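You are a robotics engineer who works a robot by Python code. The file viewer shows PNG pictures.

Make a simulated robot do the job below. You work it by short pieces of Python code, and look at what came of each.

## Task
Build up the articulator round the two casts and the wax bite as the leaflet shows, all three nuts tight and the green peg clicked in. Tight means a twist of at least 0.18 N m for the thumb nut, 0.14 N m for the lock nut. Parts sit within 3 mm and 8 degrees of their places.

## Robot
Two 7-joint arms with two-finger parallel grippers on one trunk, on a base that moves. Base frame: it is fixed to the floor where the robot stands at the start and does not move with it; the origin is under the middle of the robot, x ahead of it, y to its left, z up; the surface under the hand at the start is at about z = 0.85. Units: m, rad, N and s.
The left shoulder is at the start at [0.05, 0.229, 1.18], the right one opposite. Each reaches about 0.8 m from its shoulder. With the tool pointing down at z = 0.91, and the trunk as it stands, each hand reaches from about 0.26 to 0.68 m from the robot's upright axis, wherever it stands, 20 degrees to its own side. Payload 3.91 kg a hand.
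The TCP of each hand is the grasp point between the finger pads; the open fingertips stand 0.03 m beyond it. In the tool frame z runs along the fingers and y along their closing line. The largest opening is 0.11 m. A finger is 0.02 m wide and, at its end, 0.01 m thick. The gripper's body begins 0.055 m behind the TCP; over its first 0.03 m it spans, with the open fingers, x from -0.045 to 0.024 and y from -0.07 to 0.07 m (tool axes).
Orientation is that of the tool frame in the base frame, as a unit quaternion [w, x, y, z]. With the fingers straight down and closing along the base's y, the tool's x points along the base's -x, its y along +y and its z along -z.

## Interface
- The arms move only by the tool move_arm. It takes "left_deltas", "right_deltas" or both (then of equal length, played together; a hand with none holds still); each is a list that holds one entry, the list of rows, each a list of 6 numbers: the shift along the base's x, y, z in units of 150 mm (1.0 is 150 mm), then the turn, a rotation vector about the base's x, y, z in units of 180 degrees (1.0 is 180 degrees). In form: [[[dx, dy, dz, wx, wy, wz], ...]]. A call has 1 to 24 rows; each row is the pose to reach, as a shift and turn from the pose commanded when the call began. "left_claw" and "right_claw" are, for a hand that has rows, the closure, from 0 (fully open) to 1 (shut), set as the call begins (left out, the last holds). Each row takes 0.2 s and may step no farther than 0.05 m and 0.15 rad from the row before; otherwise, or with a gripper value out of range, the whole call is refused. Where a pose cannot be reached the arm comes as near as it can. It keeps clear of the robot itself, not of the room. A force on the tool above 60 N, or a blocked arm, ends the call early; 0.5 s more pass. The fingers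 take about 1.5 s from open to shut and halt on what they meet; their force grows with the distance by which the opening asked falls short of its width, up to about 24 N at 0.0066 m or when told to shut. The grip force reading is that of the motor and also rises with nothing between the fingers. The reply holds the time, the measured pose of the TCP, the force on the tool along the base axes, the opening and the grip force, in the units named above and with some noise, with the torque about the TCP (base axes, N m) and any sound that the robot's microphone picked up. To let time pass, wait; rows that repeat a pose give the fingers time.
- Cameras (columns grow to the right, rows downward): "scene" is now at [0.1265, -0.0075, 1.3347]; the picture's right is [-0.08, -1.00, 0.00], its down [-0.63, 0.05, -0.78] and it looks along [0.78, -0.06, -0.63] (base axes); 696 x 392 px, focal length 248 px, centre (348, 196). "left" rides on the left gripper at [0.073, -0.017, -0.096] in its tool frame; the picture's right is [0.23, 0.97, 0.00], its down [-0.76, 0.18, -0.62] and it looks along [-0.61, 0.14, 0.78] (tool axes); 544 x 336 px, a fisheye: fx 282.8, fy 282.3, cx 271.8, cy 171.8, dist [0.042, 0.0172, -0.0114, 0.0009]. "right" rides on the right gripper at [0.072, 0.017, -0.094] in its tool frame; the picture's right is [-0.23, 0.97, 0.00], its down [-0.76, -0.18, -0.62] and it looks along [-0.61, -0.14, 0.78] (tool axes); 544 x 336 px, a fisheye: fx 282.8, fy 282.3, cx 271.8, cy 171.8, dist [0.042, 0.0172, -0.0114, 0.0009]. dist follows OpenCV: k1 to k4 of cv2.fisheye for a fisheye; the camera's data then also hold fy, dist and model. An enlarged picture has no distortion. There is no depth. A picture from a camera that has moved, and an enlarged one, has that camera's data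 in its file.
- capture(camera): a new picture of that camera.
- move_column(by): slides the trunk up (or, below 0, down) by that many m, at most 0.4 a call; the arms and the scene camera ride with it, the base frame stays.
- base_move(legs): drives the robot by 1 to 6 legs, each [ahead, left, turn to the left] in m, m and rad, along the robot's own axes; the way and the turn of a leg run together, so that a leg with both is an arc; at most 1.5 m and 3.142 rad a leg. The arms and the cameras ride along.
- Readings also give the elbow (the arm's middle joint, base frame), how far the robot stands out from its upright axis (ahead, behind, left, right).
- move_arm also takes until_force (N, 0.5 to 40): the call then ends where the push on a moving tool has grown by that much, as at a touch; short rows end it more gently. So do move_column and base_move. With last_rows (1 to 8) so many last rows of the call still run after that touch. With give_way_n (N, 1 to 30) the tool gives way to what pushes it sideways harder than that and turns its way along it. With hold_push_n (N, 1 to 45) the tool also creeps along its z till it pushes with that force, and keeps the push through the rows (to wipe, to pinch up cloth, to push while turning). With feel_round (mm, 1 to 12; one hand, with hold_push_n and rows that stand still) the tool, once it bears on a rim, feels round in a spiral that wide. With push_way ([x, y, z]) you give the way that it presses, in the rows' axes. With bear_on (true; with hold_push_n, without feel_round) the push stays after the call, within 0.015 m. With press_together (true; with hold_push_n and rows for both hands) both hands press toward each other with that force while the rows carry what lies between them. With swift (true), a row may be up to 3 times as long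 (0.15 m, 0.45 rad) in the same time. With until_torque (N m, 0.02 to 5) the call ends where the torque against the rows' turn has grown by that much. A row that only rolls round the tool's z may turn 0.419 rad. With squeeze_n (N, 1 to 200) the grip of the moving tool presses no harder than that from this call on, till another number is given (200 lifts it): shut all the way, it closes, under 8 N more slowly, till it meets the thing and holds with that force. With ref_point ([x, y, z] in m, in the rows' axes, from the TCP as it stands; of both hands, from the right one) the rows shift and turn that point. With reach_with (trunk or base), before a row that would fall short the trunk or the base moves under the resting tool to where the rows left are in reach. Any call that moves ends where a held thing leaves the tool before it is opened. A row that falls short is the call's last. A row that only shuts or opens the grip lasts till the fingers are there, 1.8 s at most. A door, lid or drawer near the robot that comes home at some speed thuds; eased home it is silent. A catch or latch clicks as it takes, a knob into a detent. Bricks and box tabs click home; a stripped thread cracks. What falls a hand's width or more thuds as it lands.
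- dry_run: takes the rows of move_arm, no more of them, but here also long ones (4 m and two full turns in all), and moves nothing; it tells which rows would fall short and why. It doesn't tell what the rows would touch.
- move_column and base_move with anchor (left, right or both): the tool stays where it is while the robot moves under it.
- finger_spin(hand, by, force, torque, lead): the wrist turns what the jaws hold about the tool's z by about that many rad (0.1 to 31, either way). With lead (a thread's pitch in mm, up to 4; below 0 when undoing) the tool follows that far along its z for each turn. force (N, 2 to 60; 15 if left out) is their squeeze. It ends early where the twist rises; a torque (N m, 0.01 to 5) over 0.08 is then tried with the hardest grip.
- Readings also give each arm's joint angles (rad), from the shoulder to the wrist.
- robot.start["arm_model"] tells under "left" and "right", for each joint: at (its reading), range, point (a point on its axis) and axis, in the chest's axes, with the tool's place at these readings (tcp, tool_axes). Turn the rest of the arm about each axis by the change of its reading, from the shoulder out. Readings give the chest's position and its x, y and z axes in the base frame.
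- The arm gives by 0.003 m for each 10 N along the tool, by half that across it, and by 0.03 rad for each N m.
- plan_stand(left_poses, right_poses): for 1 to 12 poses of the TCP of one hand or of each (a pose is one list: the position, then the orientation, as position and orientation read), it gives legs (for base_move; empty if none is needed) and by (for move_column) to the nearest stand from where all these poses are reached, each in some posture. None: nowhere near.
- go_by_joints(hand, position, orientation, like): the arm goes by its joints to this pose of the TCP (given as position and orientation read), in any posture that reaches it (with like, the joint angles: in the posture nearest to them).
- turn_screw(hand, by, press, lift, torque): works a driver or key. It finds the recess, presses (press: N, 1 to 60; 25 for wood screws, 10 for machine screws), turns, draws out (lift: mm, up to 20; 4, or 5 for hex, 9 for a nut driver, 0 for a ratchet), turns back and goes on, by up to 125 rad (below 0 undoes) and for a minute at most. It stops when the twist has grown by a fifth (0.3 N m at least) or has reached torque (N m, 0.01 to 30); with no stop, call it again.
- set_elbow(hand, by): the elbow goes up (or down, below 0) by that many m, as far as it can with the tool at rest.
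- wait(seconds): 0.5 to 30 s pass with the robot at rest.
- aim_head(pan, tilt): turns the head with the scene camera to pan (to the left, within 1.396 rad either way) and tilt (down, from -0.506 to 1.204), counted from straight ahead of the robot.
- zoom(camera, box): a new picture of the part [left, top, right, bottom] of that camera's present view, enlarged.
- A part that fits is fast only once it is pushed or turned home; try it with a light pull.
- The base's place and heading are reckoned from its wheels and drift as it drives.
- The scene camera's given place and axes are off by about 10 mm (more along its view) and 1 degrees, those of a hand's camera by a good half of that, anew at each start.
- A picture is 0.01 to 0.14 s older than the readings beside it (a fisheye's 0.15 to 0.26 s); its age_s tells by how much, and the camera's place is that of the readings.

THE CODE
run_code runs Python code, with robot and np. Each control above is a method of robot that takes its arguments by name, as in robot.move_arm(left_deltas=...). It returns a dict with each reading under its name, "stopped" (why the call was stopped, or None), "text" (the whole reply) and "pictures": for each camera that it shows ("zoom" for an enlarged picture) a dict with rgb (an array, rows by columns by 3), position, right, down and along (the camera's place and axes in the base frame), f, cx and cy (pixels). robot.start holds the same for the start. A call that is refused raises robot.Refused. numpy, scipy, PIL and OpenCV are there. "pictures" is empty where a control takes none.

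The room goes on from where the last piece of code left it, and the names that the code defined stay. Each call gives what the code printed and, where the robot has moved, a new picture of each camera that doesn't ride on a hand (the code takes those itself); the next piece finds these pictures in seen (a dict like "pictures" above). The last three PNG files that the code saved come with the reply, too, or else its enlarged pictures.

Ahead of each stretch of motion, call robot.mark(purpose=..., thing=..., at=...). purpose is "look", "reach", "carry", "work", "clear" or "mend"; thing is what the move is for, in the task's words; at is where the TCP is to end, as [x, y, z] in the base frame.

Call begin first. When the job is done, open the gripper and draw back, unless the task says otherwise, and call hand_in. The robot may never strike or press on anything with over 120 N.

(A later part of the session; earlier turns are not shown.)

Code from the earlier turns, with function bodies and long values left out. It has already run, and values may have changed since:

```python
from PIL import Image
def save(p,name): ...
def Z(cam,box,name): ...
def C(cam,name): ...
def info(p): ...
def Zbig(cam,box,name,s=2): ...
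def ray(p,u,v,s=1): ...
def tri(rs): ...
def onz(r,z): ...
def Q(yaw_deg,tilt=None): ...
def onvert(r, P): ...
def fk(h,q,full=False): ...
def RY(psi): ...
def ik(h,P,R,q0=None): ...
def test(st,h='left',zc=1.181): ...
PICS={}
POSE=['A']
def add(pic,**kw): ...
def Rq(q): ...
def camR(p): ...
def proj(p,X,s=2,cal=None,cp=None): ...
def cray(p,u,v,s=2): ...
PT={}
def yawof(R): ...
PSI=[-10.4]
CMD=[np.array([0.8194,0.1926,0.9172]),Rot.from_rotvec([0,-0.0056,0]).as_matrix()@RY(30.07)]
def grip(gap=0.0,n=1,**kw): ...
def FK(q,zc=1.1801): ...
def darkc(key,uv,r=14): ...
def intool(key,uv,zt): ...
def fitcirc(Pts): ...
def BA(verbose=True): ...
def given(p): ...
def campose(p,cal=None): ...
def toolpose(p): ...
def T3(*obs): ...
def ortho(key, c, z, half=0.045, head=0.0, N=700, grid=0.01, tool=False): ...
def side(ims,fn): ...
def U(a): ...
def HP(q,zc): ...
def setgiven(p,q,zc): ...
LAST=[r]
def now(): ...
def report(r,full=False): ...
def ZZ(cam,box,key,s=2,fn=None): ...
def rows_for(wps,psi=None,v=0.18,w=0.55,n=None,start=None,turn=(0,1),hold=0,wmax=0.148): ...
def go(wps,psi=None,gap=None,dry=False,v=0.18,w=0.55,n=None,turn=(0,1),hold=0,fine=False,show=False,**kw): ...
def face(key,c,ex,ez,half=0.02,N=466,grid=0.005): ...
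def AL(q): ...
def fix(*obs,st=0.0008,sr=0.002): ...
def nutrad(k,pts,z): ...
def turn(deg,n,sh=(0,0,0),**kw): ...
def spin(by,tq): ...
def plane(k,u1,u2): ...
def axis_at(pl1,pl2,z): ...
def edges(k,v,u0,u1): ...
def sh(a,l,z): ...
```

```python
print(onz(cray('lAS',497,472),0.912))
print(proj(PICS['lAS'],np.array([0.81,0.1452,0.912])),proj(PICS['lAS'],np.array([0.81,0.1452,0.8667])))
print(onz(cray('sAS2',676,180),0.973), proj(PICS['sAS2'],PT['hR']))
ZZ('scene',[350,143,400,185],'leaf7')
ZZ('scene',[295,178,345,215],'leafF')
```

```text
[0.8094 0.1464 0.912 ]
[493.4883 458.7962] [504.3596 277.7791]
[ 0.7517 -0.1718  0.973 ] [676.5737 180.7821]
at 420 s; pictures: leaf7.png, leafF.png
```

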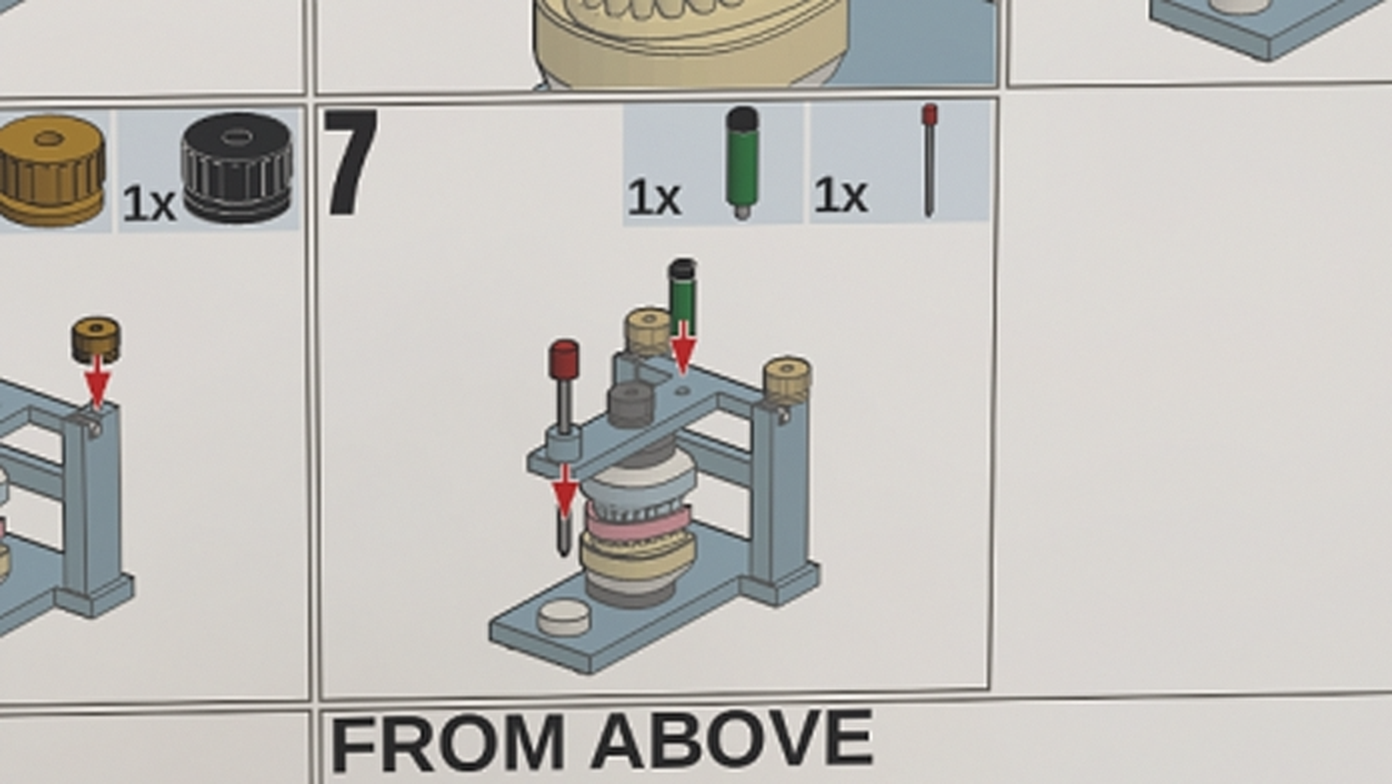

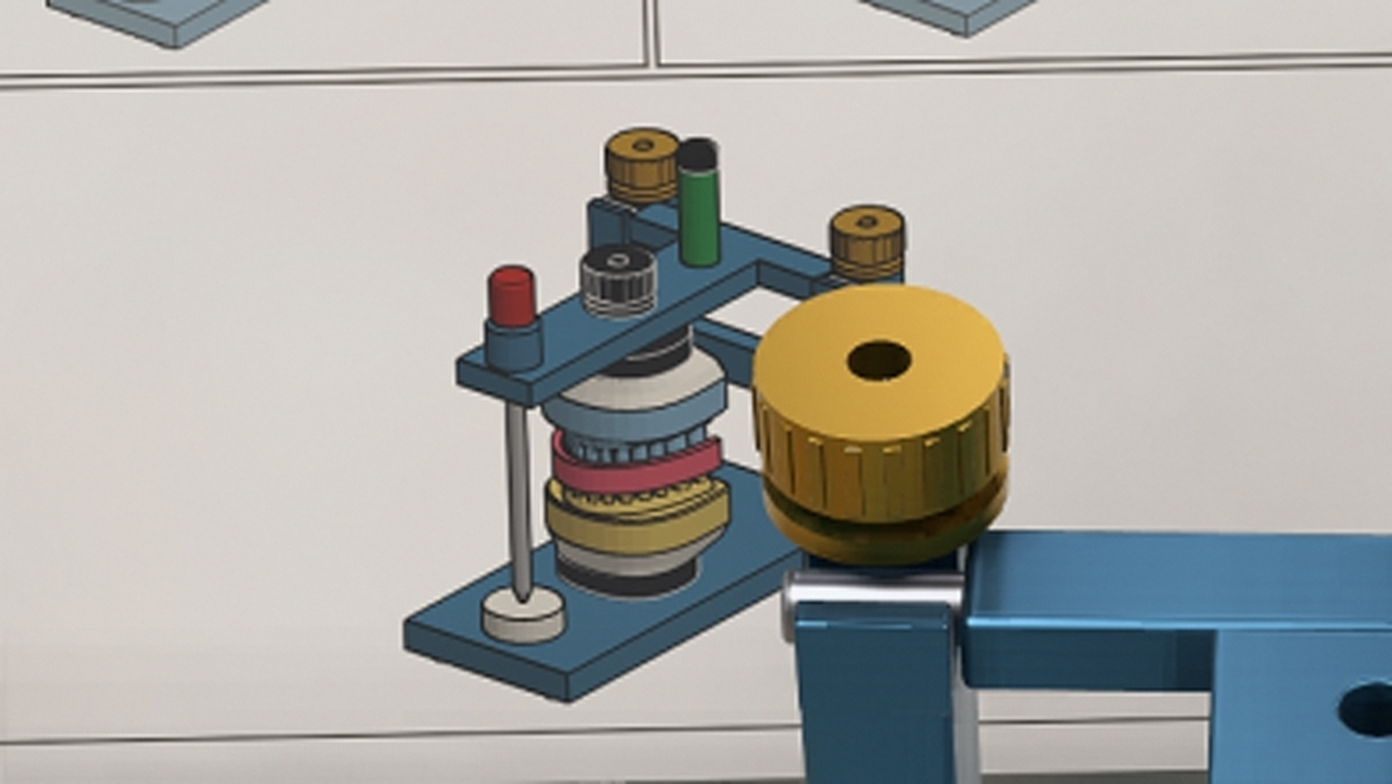

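```python
from PIL import ImageDraw
def circ(c,r,n=60):
    a=np.linspace(0,2*np.pi,n); return np.array(c)+np.stack([r*np.cos(a),r*np.sin(a),0*a],-1)
def over(key,curves,fn,crop=None,s=1):
    im=Image.open(key+'.png').convert('RGB'); d=ImageDraw.Draw(im)
    for c,col in curves: d.line([tuple(x) for x in proj(PICS[key],c)],fill=col,width=1)
    if crop: im=im.crop(crop); im=im.resize((im.width*s,im.height*s),Image.LANCZOS)
    im.save(fn)
for c in ([0.8097,0.1465],):
    over('lAS',[(circ(c+[0.8667],0.007),'red'),(circ(c+[0.9045],0.007),'yellow'),(circ(c+[0.910],0.007),'cyan')],'o1.png',(350,180,700,600),2)
    over('sAR2',[(circ(c+[0.8667],0.007),'red'),(circ(c+[0.9045],0.007),'yellow'),(circ(c+[0.910],0.007),'cyan')],'o2.png',(330,380,630,680),3)
```

```text
at 420 s; pictures: o1.png, o2.png
```

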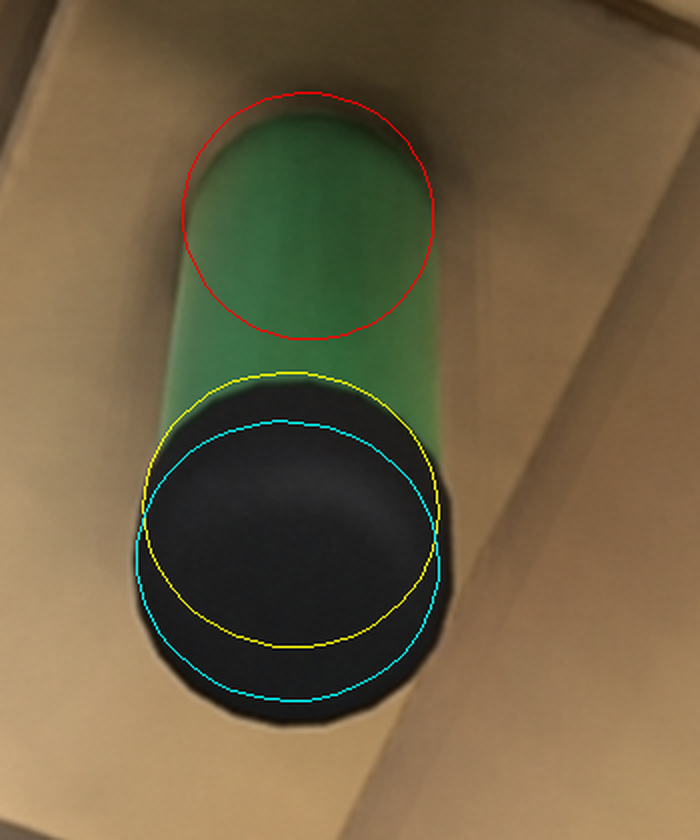

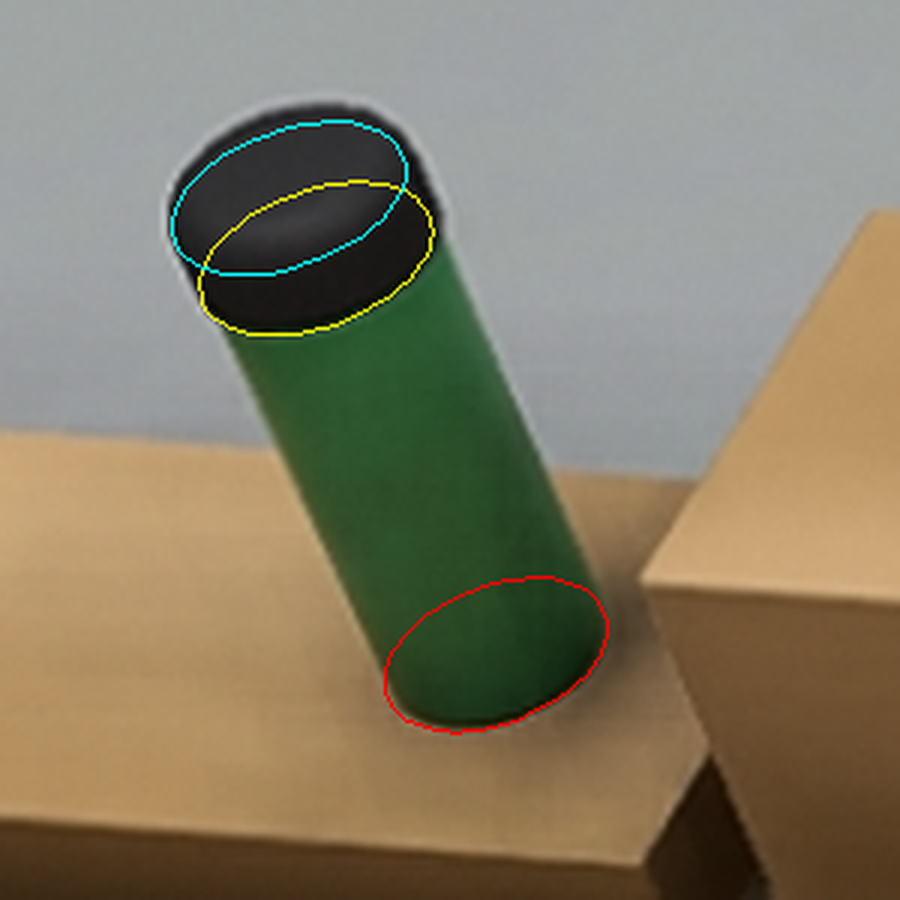

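```python
robot.mark(purpose='reach',thing='green peg',at=[0.8097,0.1468,0.9195])
r=go([[0.8097,0.1468,0.945],[0.8097,0.1468,0.9195]],psi=92,gap=0.03,fine=True,n=5)
r=grip(0.0,squeeze_n=200)
POSE[0]='AT'
ZZ('left',[190,50,350,200],'lAT')
ZZ('scene',[205,165,290,248],'sAT')
```

```text
t 421.3 stop: None | P [0.8102 0.1465 0.9191] read-P [ 0.6 -0.5 -1.6] psi 91.92 tilt [ 0.28 -0.02] | F [-0.1, 0.5, 0.0] None M [0.03, 0.02, 0.0] gap 0.0298 grip 0.0 q [1.538, 0.988, -1.752, 1.407, -1.557, 1.358, -0.935] chest z 1.1806
t 422.1 stop: None | P [0.8095 0.1472 0.9196] read-P [-0.2 -0.5 -0.1] psi 92.00 tilt [ 0.12 -0.03] | F [-0.5, -0.2, 0.4] [-0.61, 0.03, 0.29] M [0.0, 0.03, -0.04] gap 0.0136 grip 23.9 q [1.539, 0.99, -1.752, 1.408, -1.555, 1.361, -0.935] chest z 1.1806
at 422 s; pictures: scene, lAT.png, sAT.png
```

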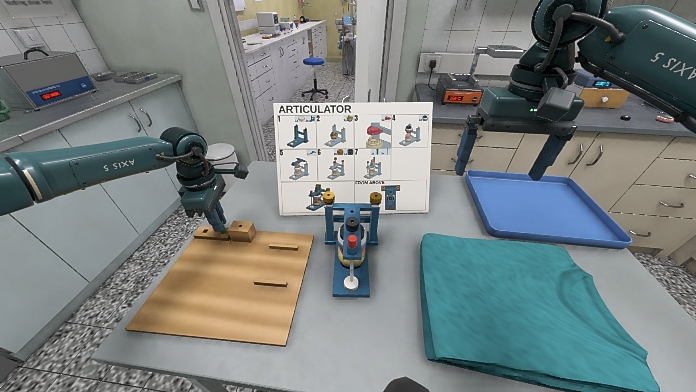

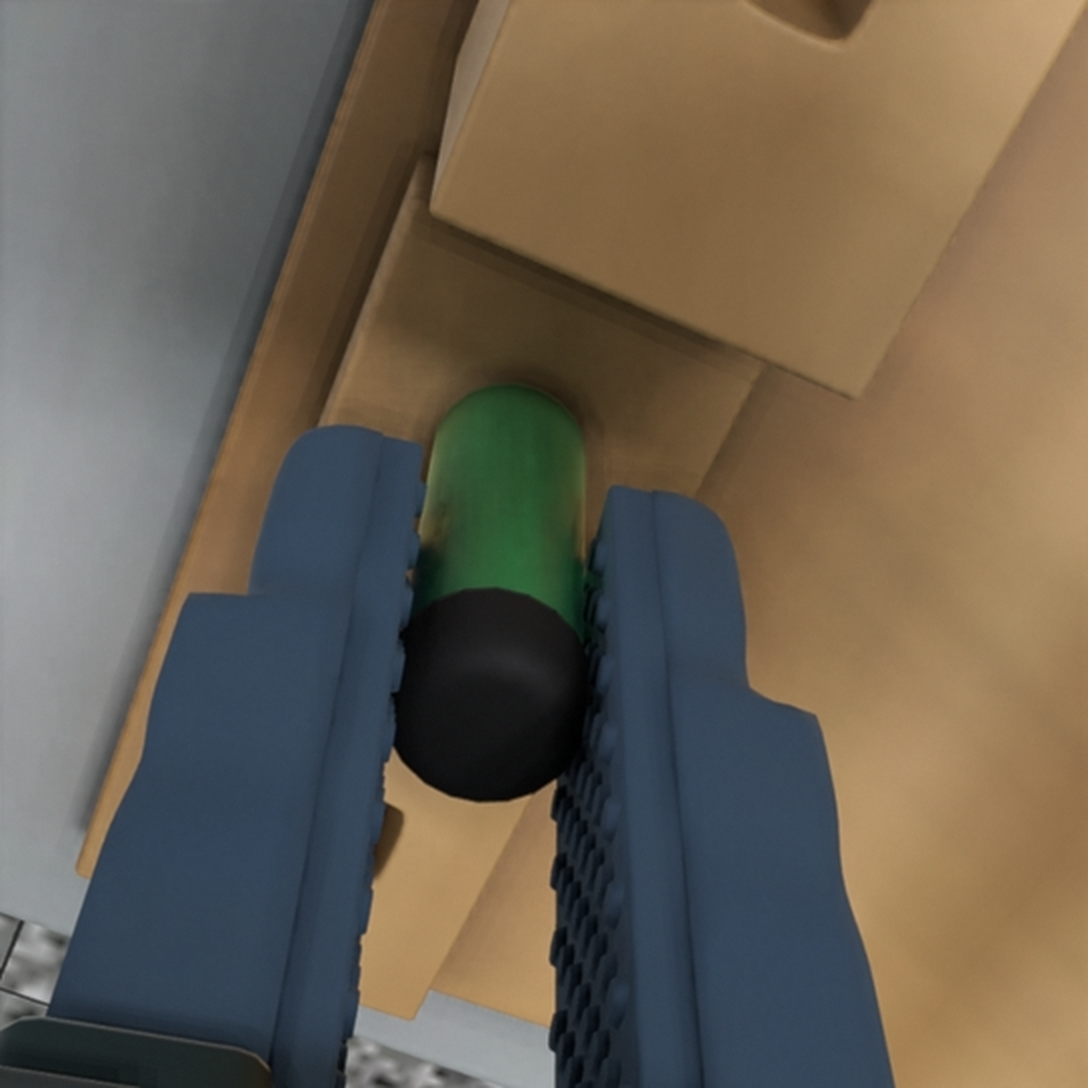

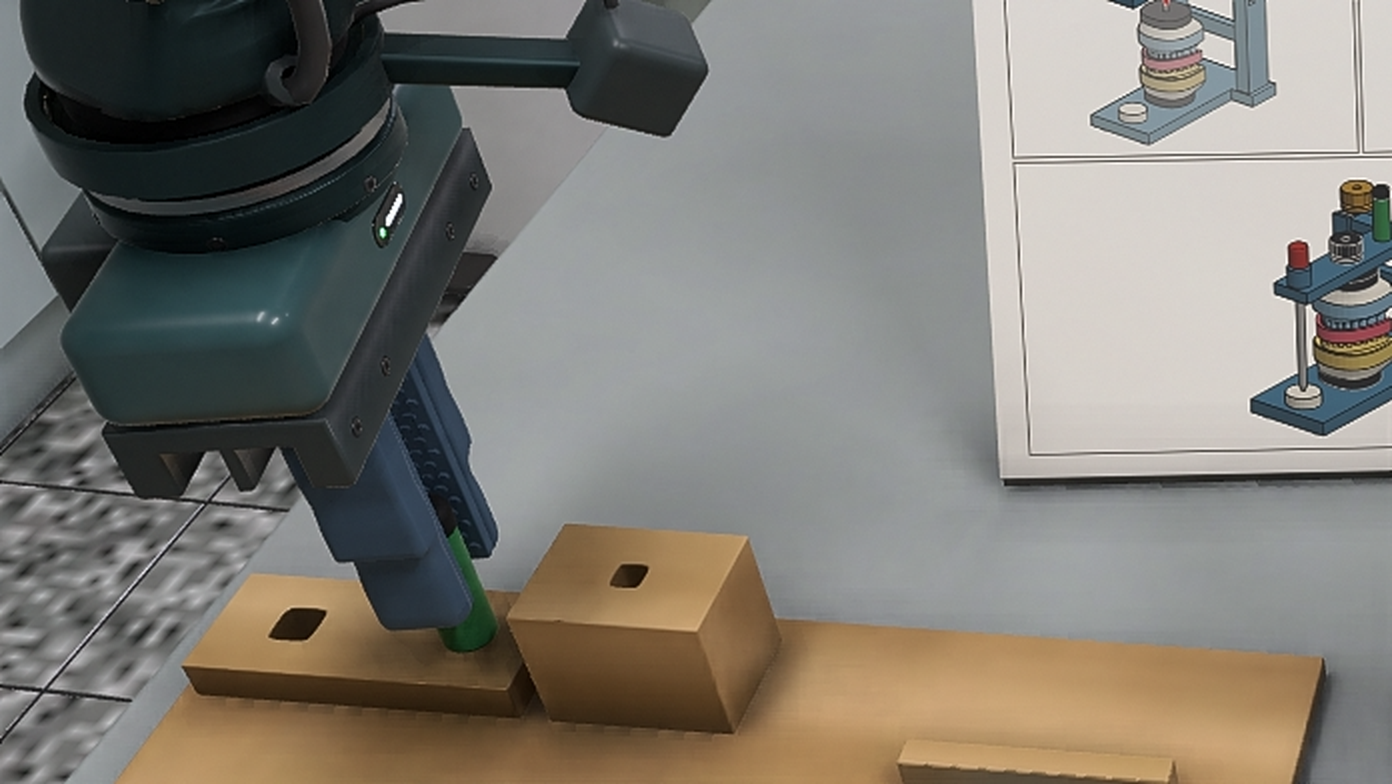

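```python
H=PT['hR']
wp=[[0.8097,0.1468,0.945],[0.8097,0.1468,0.975],[0.775,0.05,1.05],[0.7535,-0.10,1.078],[H[0],H[1]+0.003,1.066],[H[0],H[1],1.041]]
go(wp,psi=92,dry=True,show=True,v=0.16)
robot.mark(purpose='carry',thing='green peg',at=[H[0],H[1],1.026])
r=go(wp,psi=92,v=0.16)
POSE[0]='AU'
ZZ('left',[190,50,350,200],'lAU')
ZZ('scene',[310,170,395,245],'sAU')
ZZ('right',[395,0,544,130],'rAU')
```

```text
15 every row is in reach
[0.81  0.147 0.924] 92
[0.81  0.147 0.937] 92
[0.81  0.147 0.96 ] 92
[0.808 0.143 0.987] 92
[0.798 0.118 1.014] 92
[0.783 0.079 1.038] 92
[0.773 0.042 1.053] 92
[0.766 0.003 1.064] 92
[ 0.759 -0.04   1.072] 92
[ 0.755 -0.082  1.077] 92
[ 0.753 -0.121  1.077] 92
[ 0.751 -0.159  1.071] 92
[ 0.751 -0.17   1.061] 92
[ 0.751 -0.172  1.046] 92
[ 0.751 -0.172  1.041] 92
t 425.5 stop: None | P [ 0.7516 -0.1723  1.0415] read-P [ 0.4  0.9 -1.4] psi 91.98 tilt [-0.15 -0.09] | F [0.6, 0.5, -0.3] None M [0.03, 0.03, 0.01] gap 0.0136 grip 24.5 q [1.717, 0.304, -1.641, 1.36, -1.426, 1.574, -0.302] chest z 1.1848
at 426 s; pictures: scene, lAU.png, sAU.png, rAU.png
```

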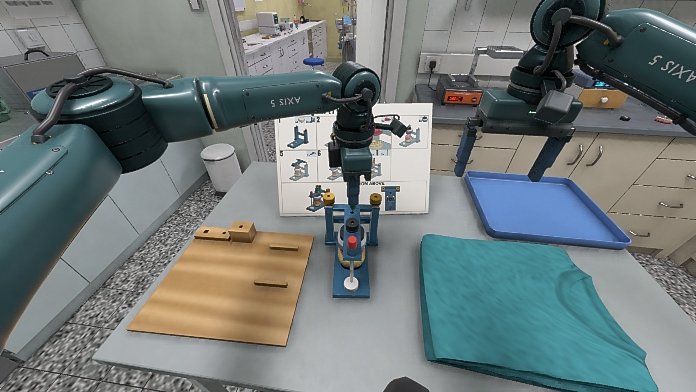

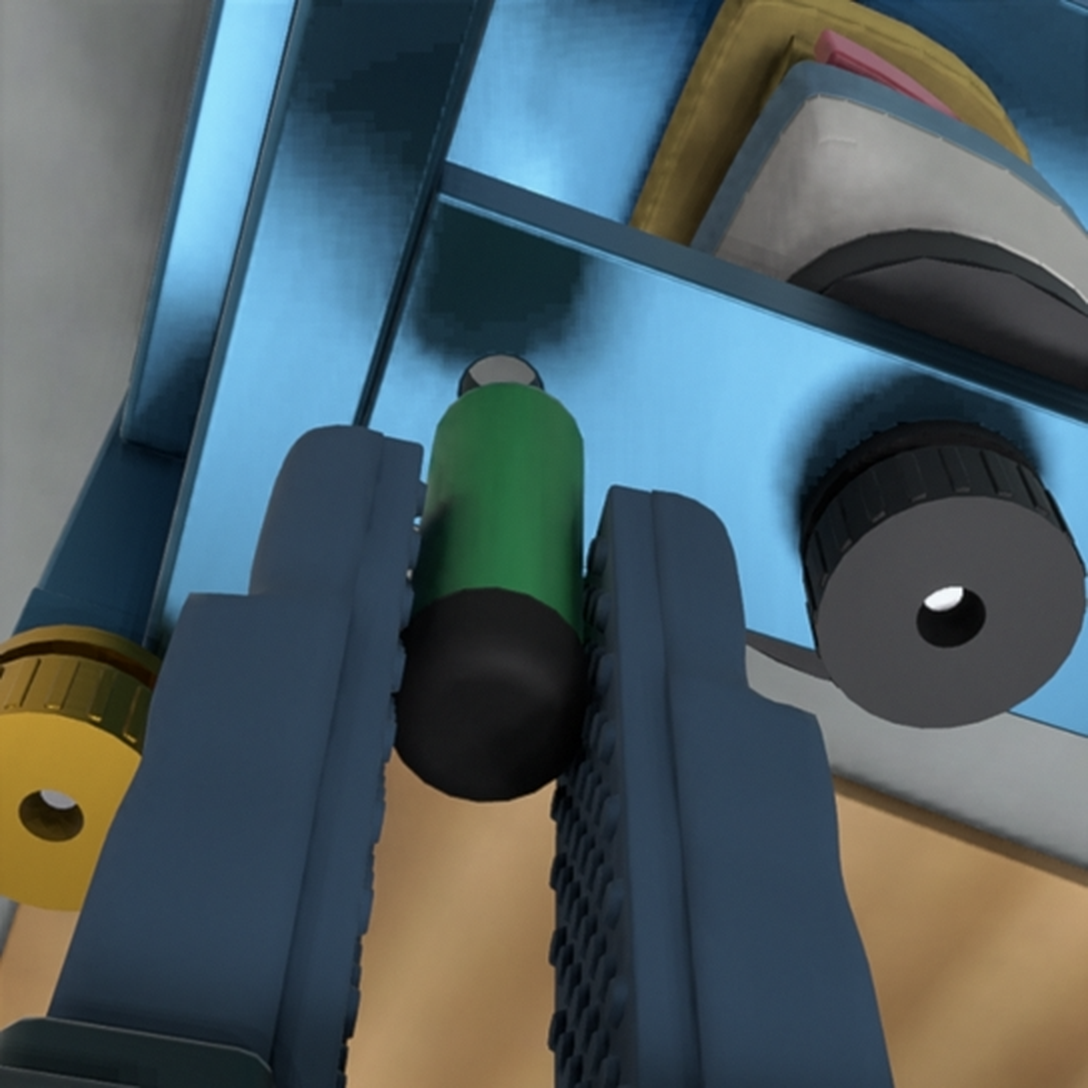

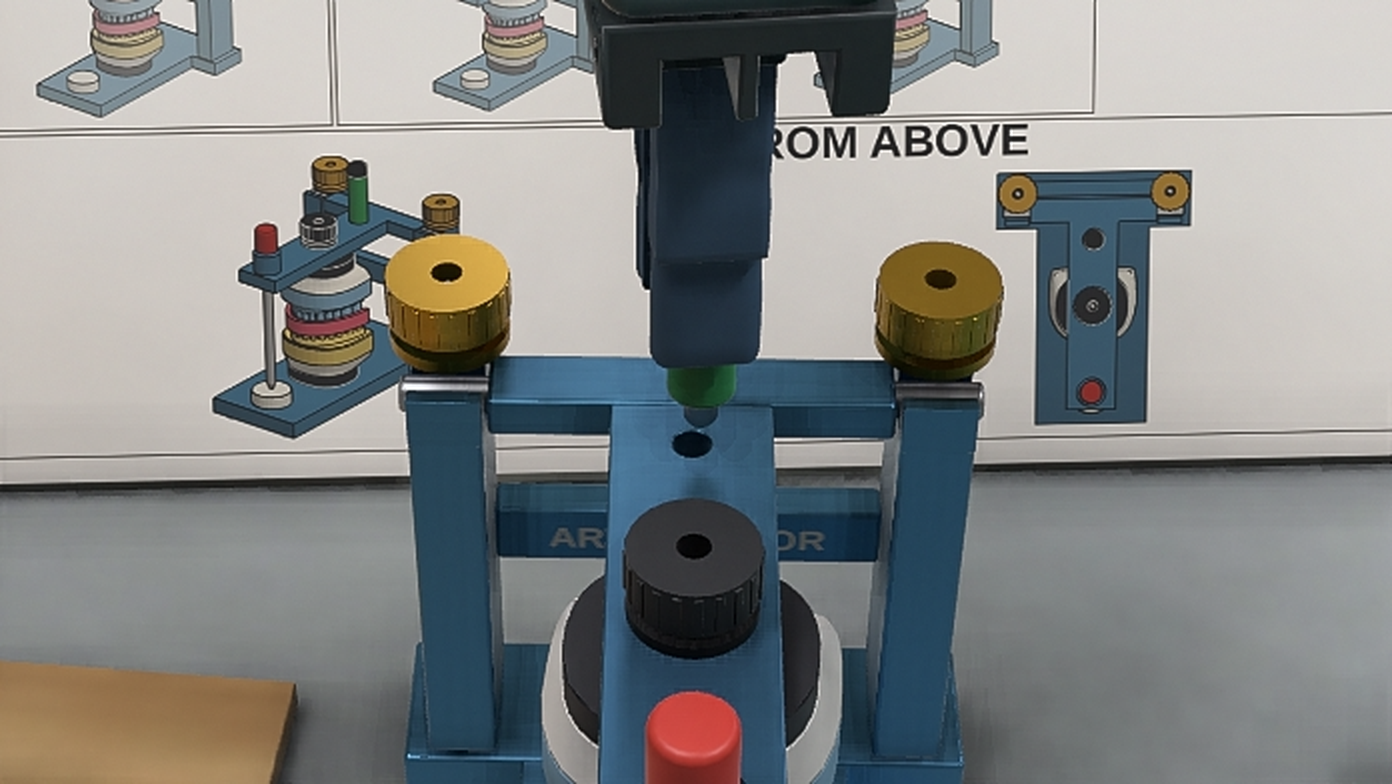

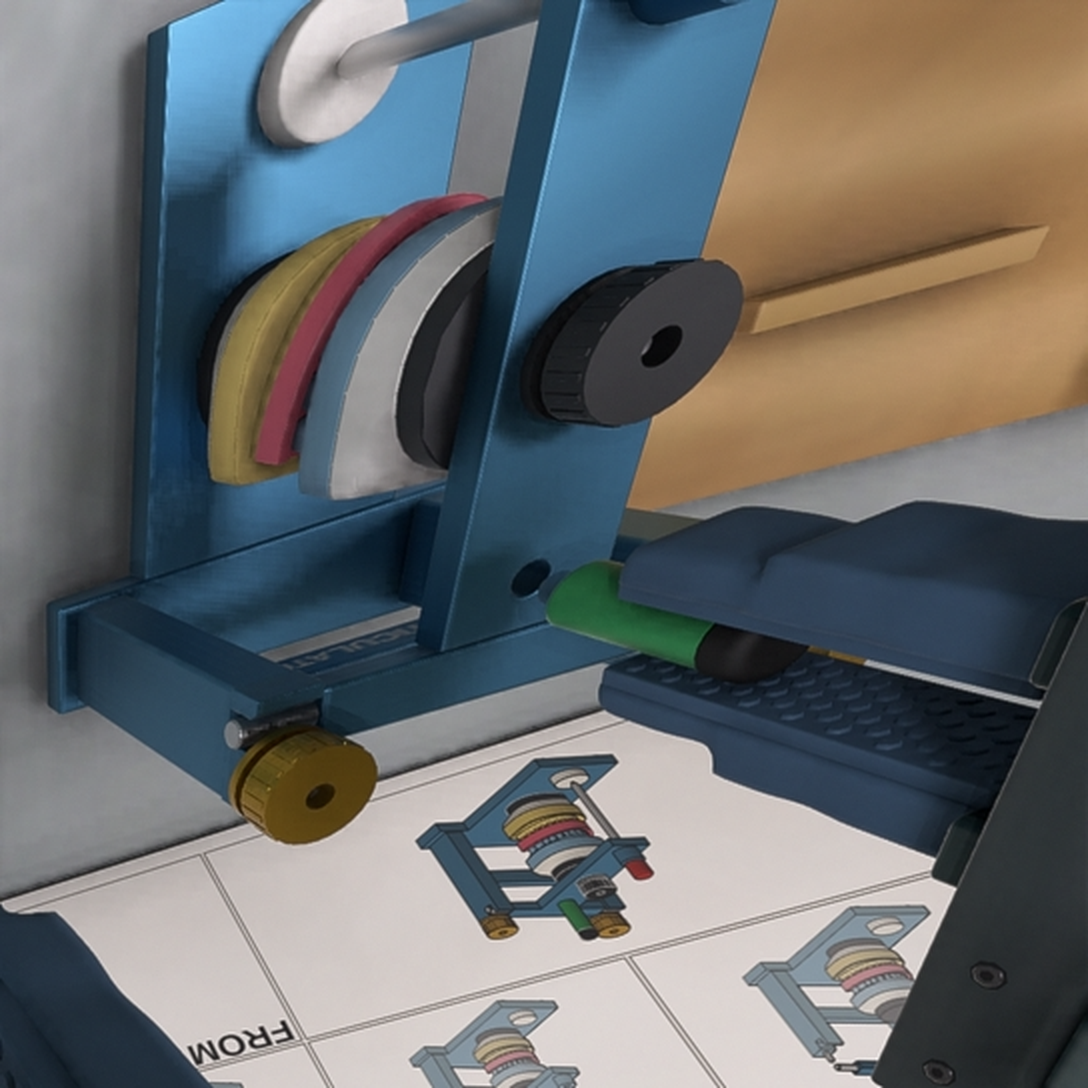

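```python
ZZ('scene',[338,198,368,220],'sAU2')
ZZ('left',[240,85,290,135],'lAU2')
ZZ('right',[440,45,490,95],'rAU2')
```

```text
at 426 s; pictures: sAU2.png, lAU2.png, rAU2.png
```

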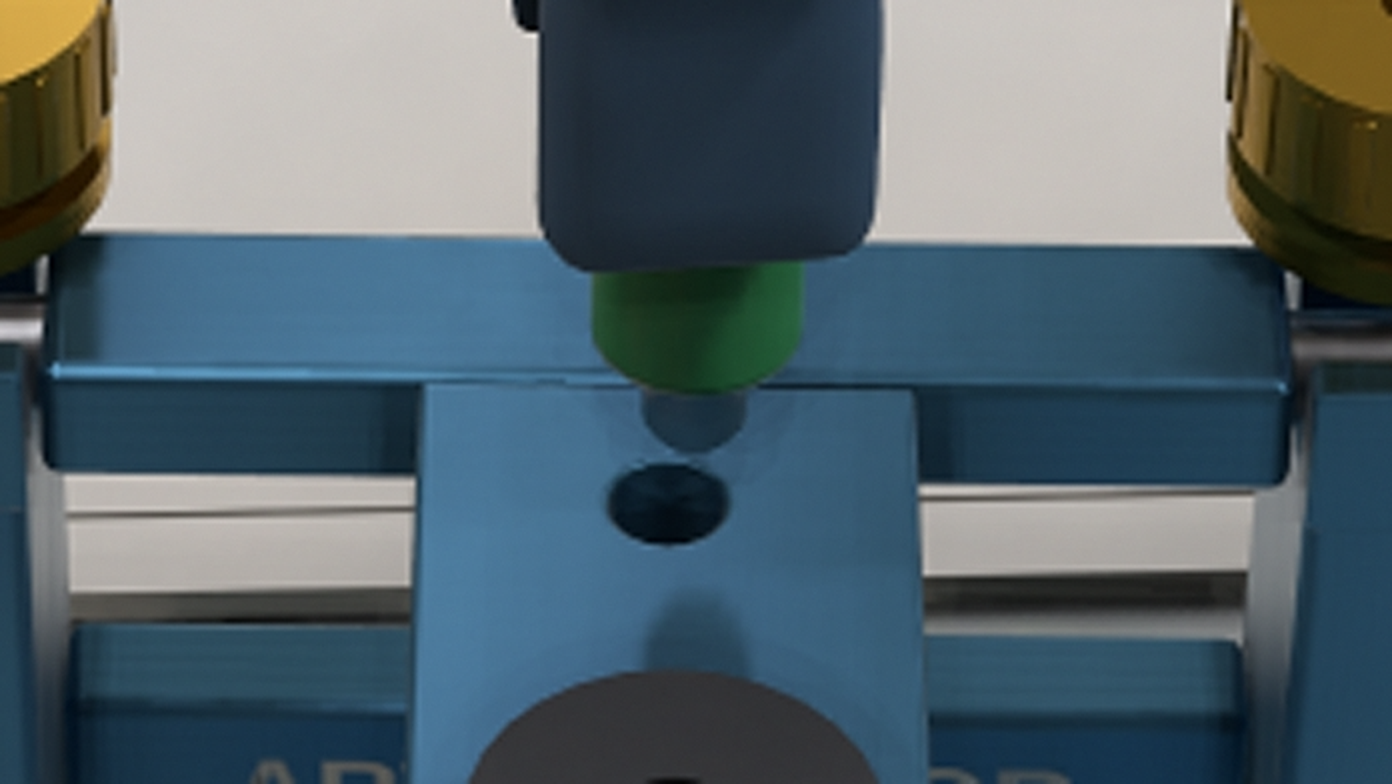

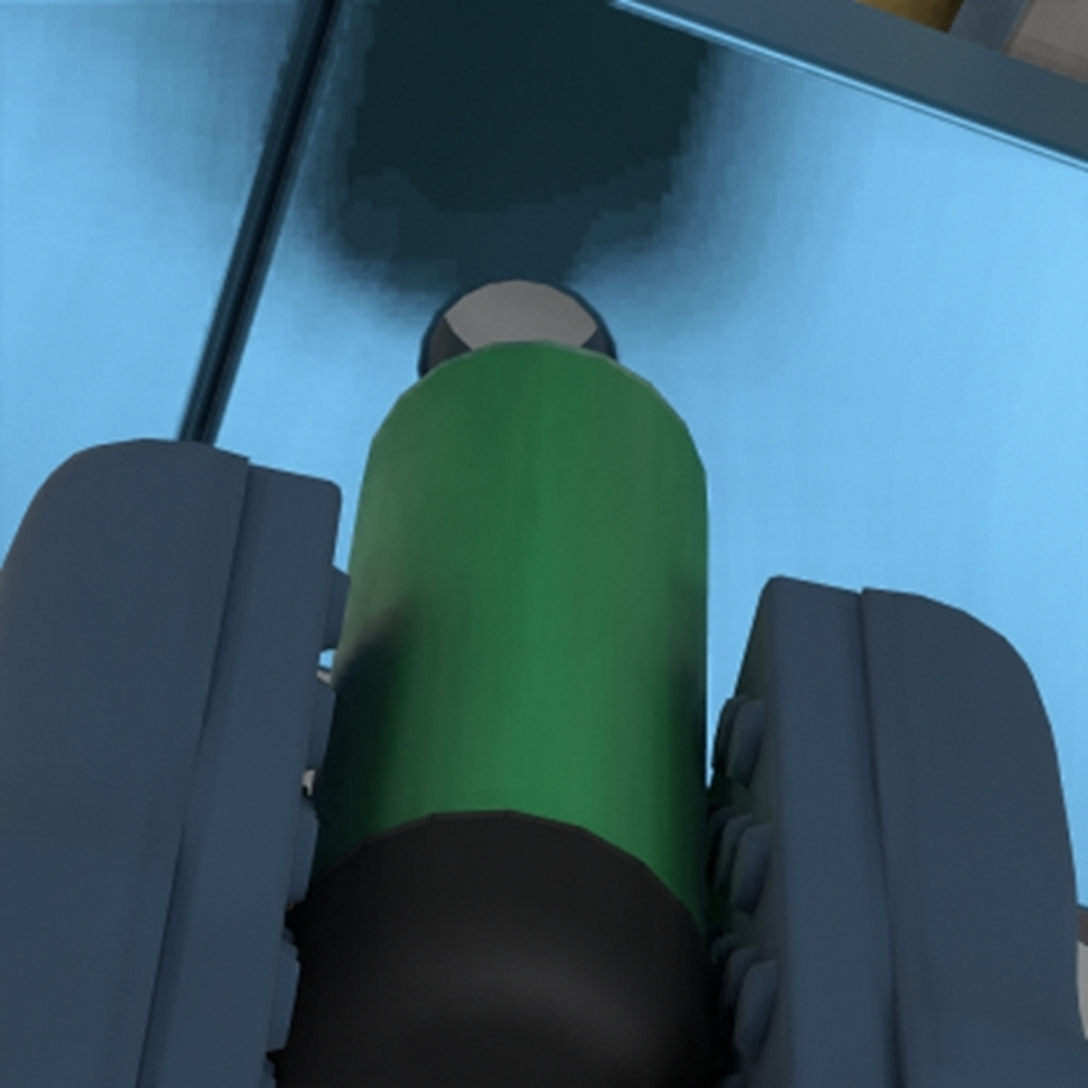

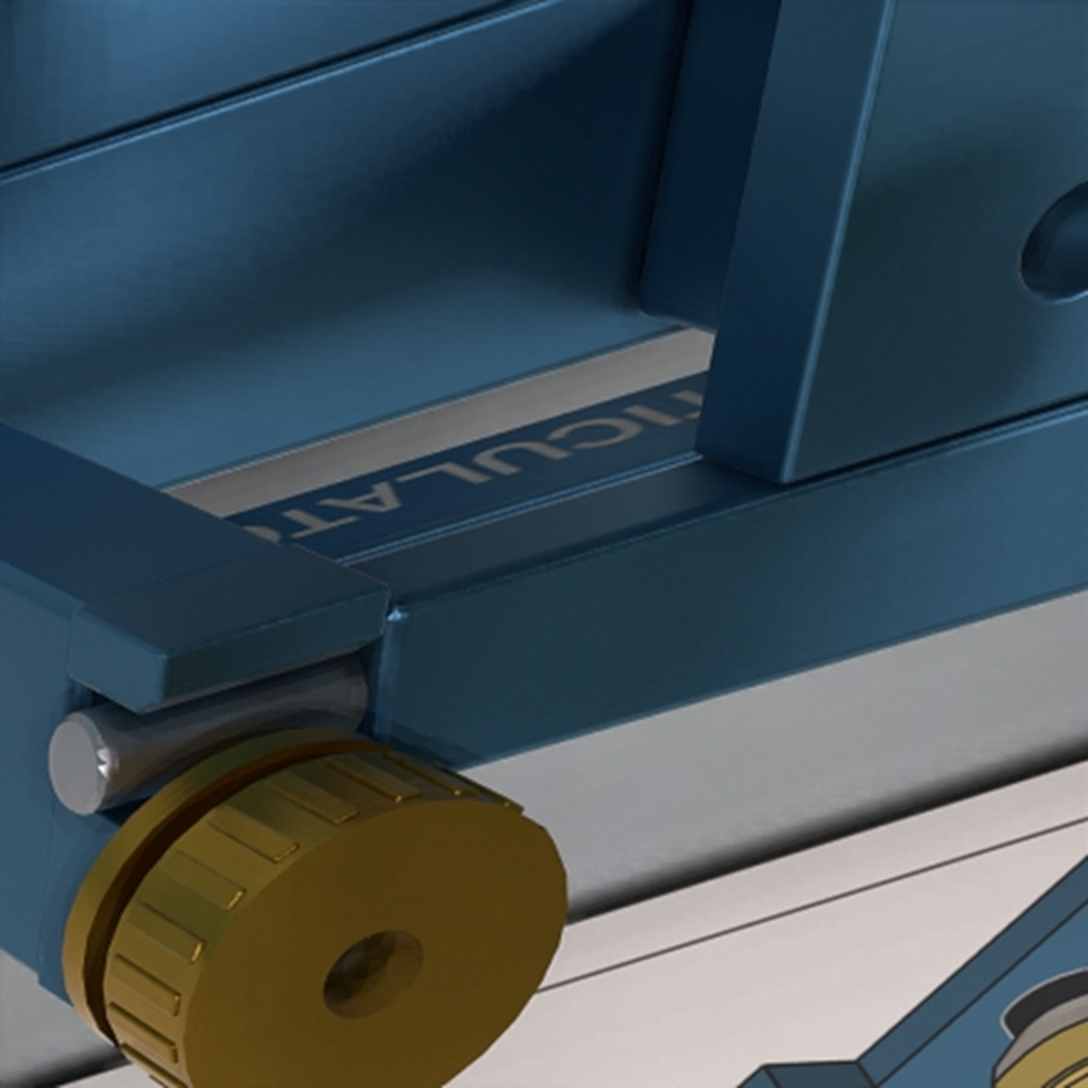

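```python
P,R=now()
hl=onz(cray('lAU2',519,376),0.973); print('hole by left',hl, 'by scene',onz(cray('sAU2',669,504),0.973))
print('T3 hole',T3(('lAU2',519,376),('sAU2',669,504)))
# peg axis planes
def pl(key,a,b):
    o,d1=cray(key,*a); _,d2=cray(key,*b); n=np.cross(d1,d2); n/=np.linalg.norm(n); return n,n@o
pL=pl('lAU2',((362+707)/2,490),((316+707)/2,860))
pS=pl('sAU2',(698.5,290),(694,415))
for z in (0.98,0.99,1.0): print(z,axis_at(pL,pS,z))
# vertical plane through a ray
def vp(key,u,v):
    o,d=cray(key,u,v); n=np.cross(d,[0,0,1]); n/=np.linalg.norm(n); return n,n@o
pg=axis_at(vp('lAU2',534.5,505),vp('sAU2',697,330),0.99); ho=axis_at(vp('lAU2',519,376),vp('sAU2',669,504),0.973)
print('peg',pg,'hole',ho,'shift',(ho-pg)[:2]*1000)
over('lAU2',[(circ([pg[0],pg[1],0.9893],0.007),'red'),(circ([ho[0],ho[1],0.973],0.004),'yellow')],'o1.png',(300,220,760,720),2)
over('sAU2',[(circ([pg[0],pg[1],0.9893],0.007),'red'),(circ([ho[0],ho[1],0.973],0.004),'yellow'),(circ([pg[0],pg[1],0.9813],0.0035),'cyan')],'o2.png',(500,200,900,600),2)
```

```text
hole by left [ 0.7515 -0.1707  0.973 ] by scene [ 0.751  -0.1721  0.973 ]
T3 hole (array([ 0.7513, -0.1715,  0.9733]), [0.7, 0.7])
0.98 [ 0.7511 -0.1736  0.98  ]
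0.99 [ 0.7511 -0.1737  0.99  ]
1.0 [ 0.7512 -0.1738  1.    ]
peg [ 0.7511 -0.1737  0.99  ] hole [ 0.7518 -0.1721  0.973 ] shift [0.6592 1.5184]
at 426 s; pictures: o1.png, o2.png
```

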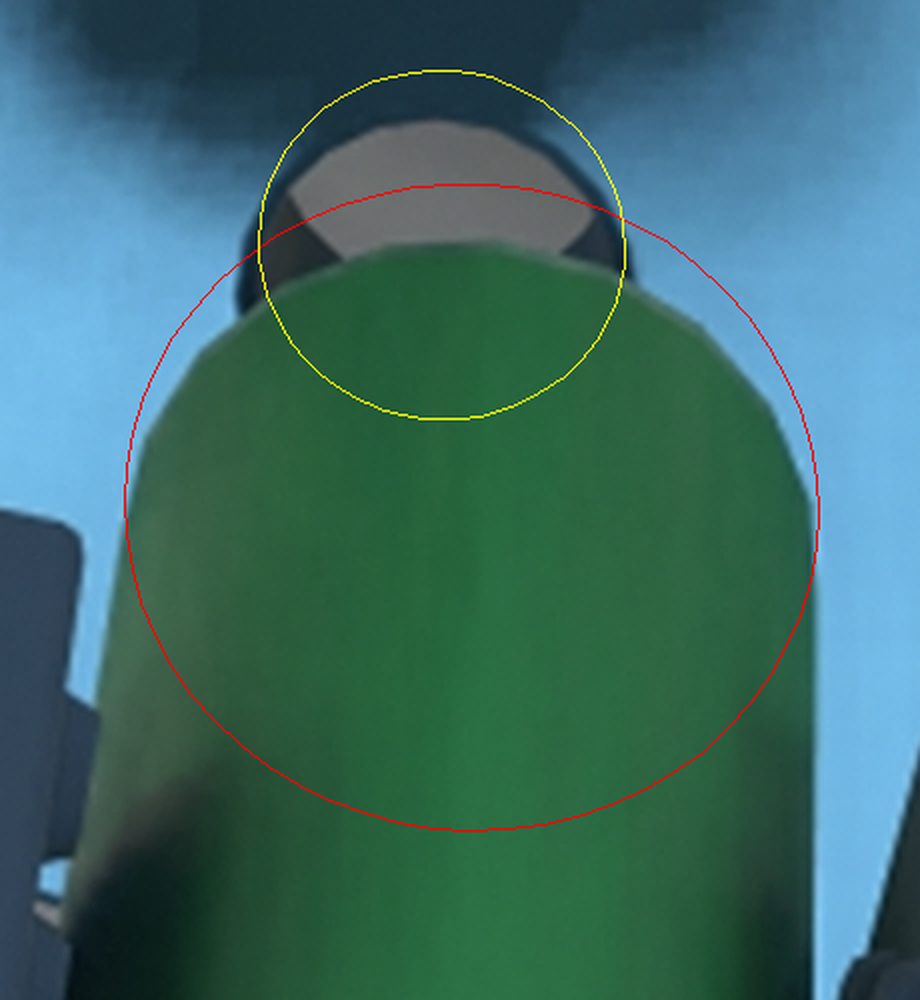

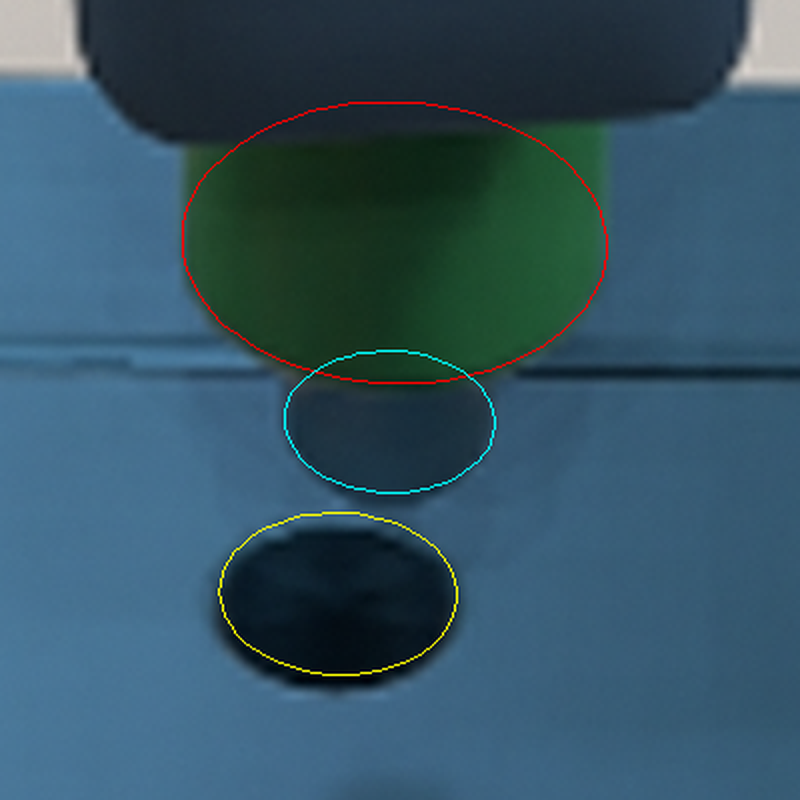

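```python
P,R=now()
X=P[:2]+np.array([0.0007,0.00155])
robot.mark(purpose='carry',thing='green peg',at=[X[0],X[1],1.026])
r=go([[X[0],X[1],P[2]-0.003],[X[0],X[1],1.0245]],psi=92,fine=True,n=9,until_force=5)
POSE[0]='AV'
ZZ('scene',[338,198,368,220],'sAV')
ZZ('left',[190,50,350,200],'lAV')
ZZ('right',[460,30,544,110],'rAV')
```

```text
t 427.8 stop: stopped in row 9 (left hand): the force on the tool changed by as much as was asked; the commanded pose now lies on the row's line, as far along as the tool got | P [ 0.752  -0.1707  1.0308] read-P [ 0.9  0.4 -1.3] psi 91.93 tilt [-0.15  0.  ] | F [-0.1, 0.0, -1.9] None M [0.0, 0.06, 0.01] gap 0.0136 grip 23.9 q [1.7, 0.309, -1.649, 1.367, -1.44, 1.559, -0.302] chest z 1.1847
at 428 s; pictures: scene, sAV.png, lAV.png, rAV.png
```

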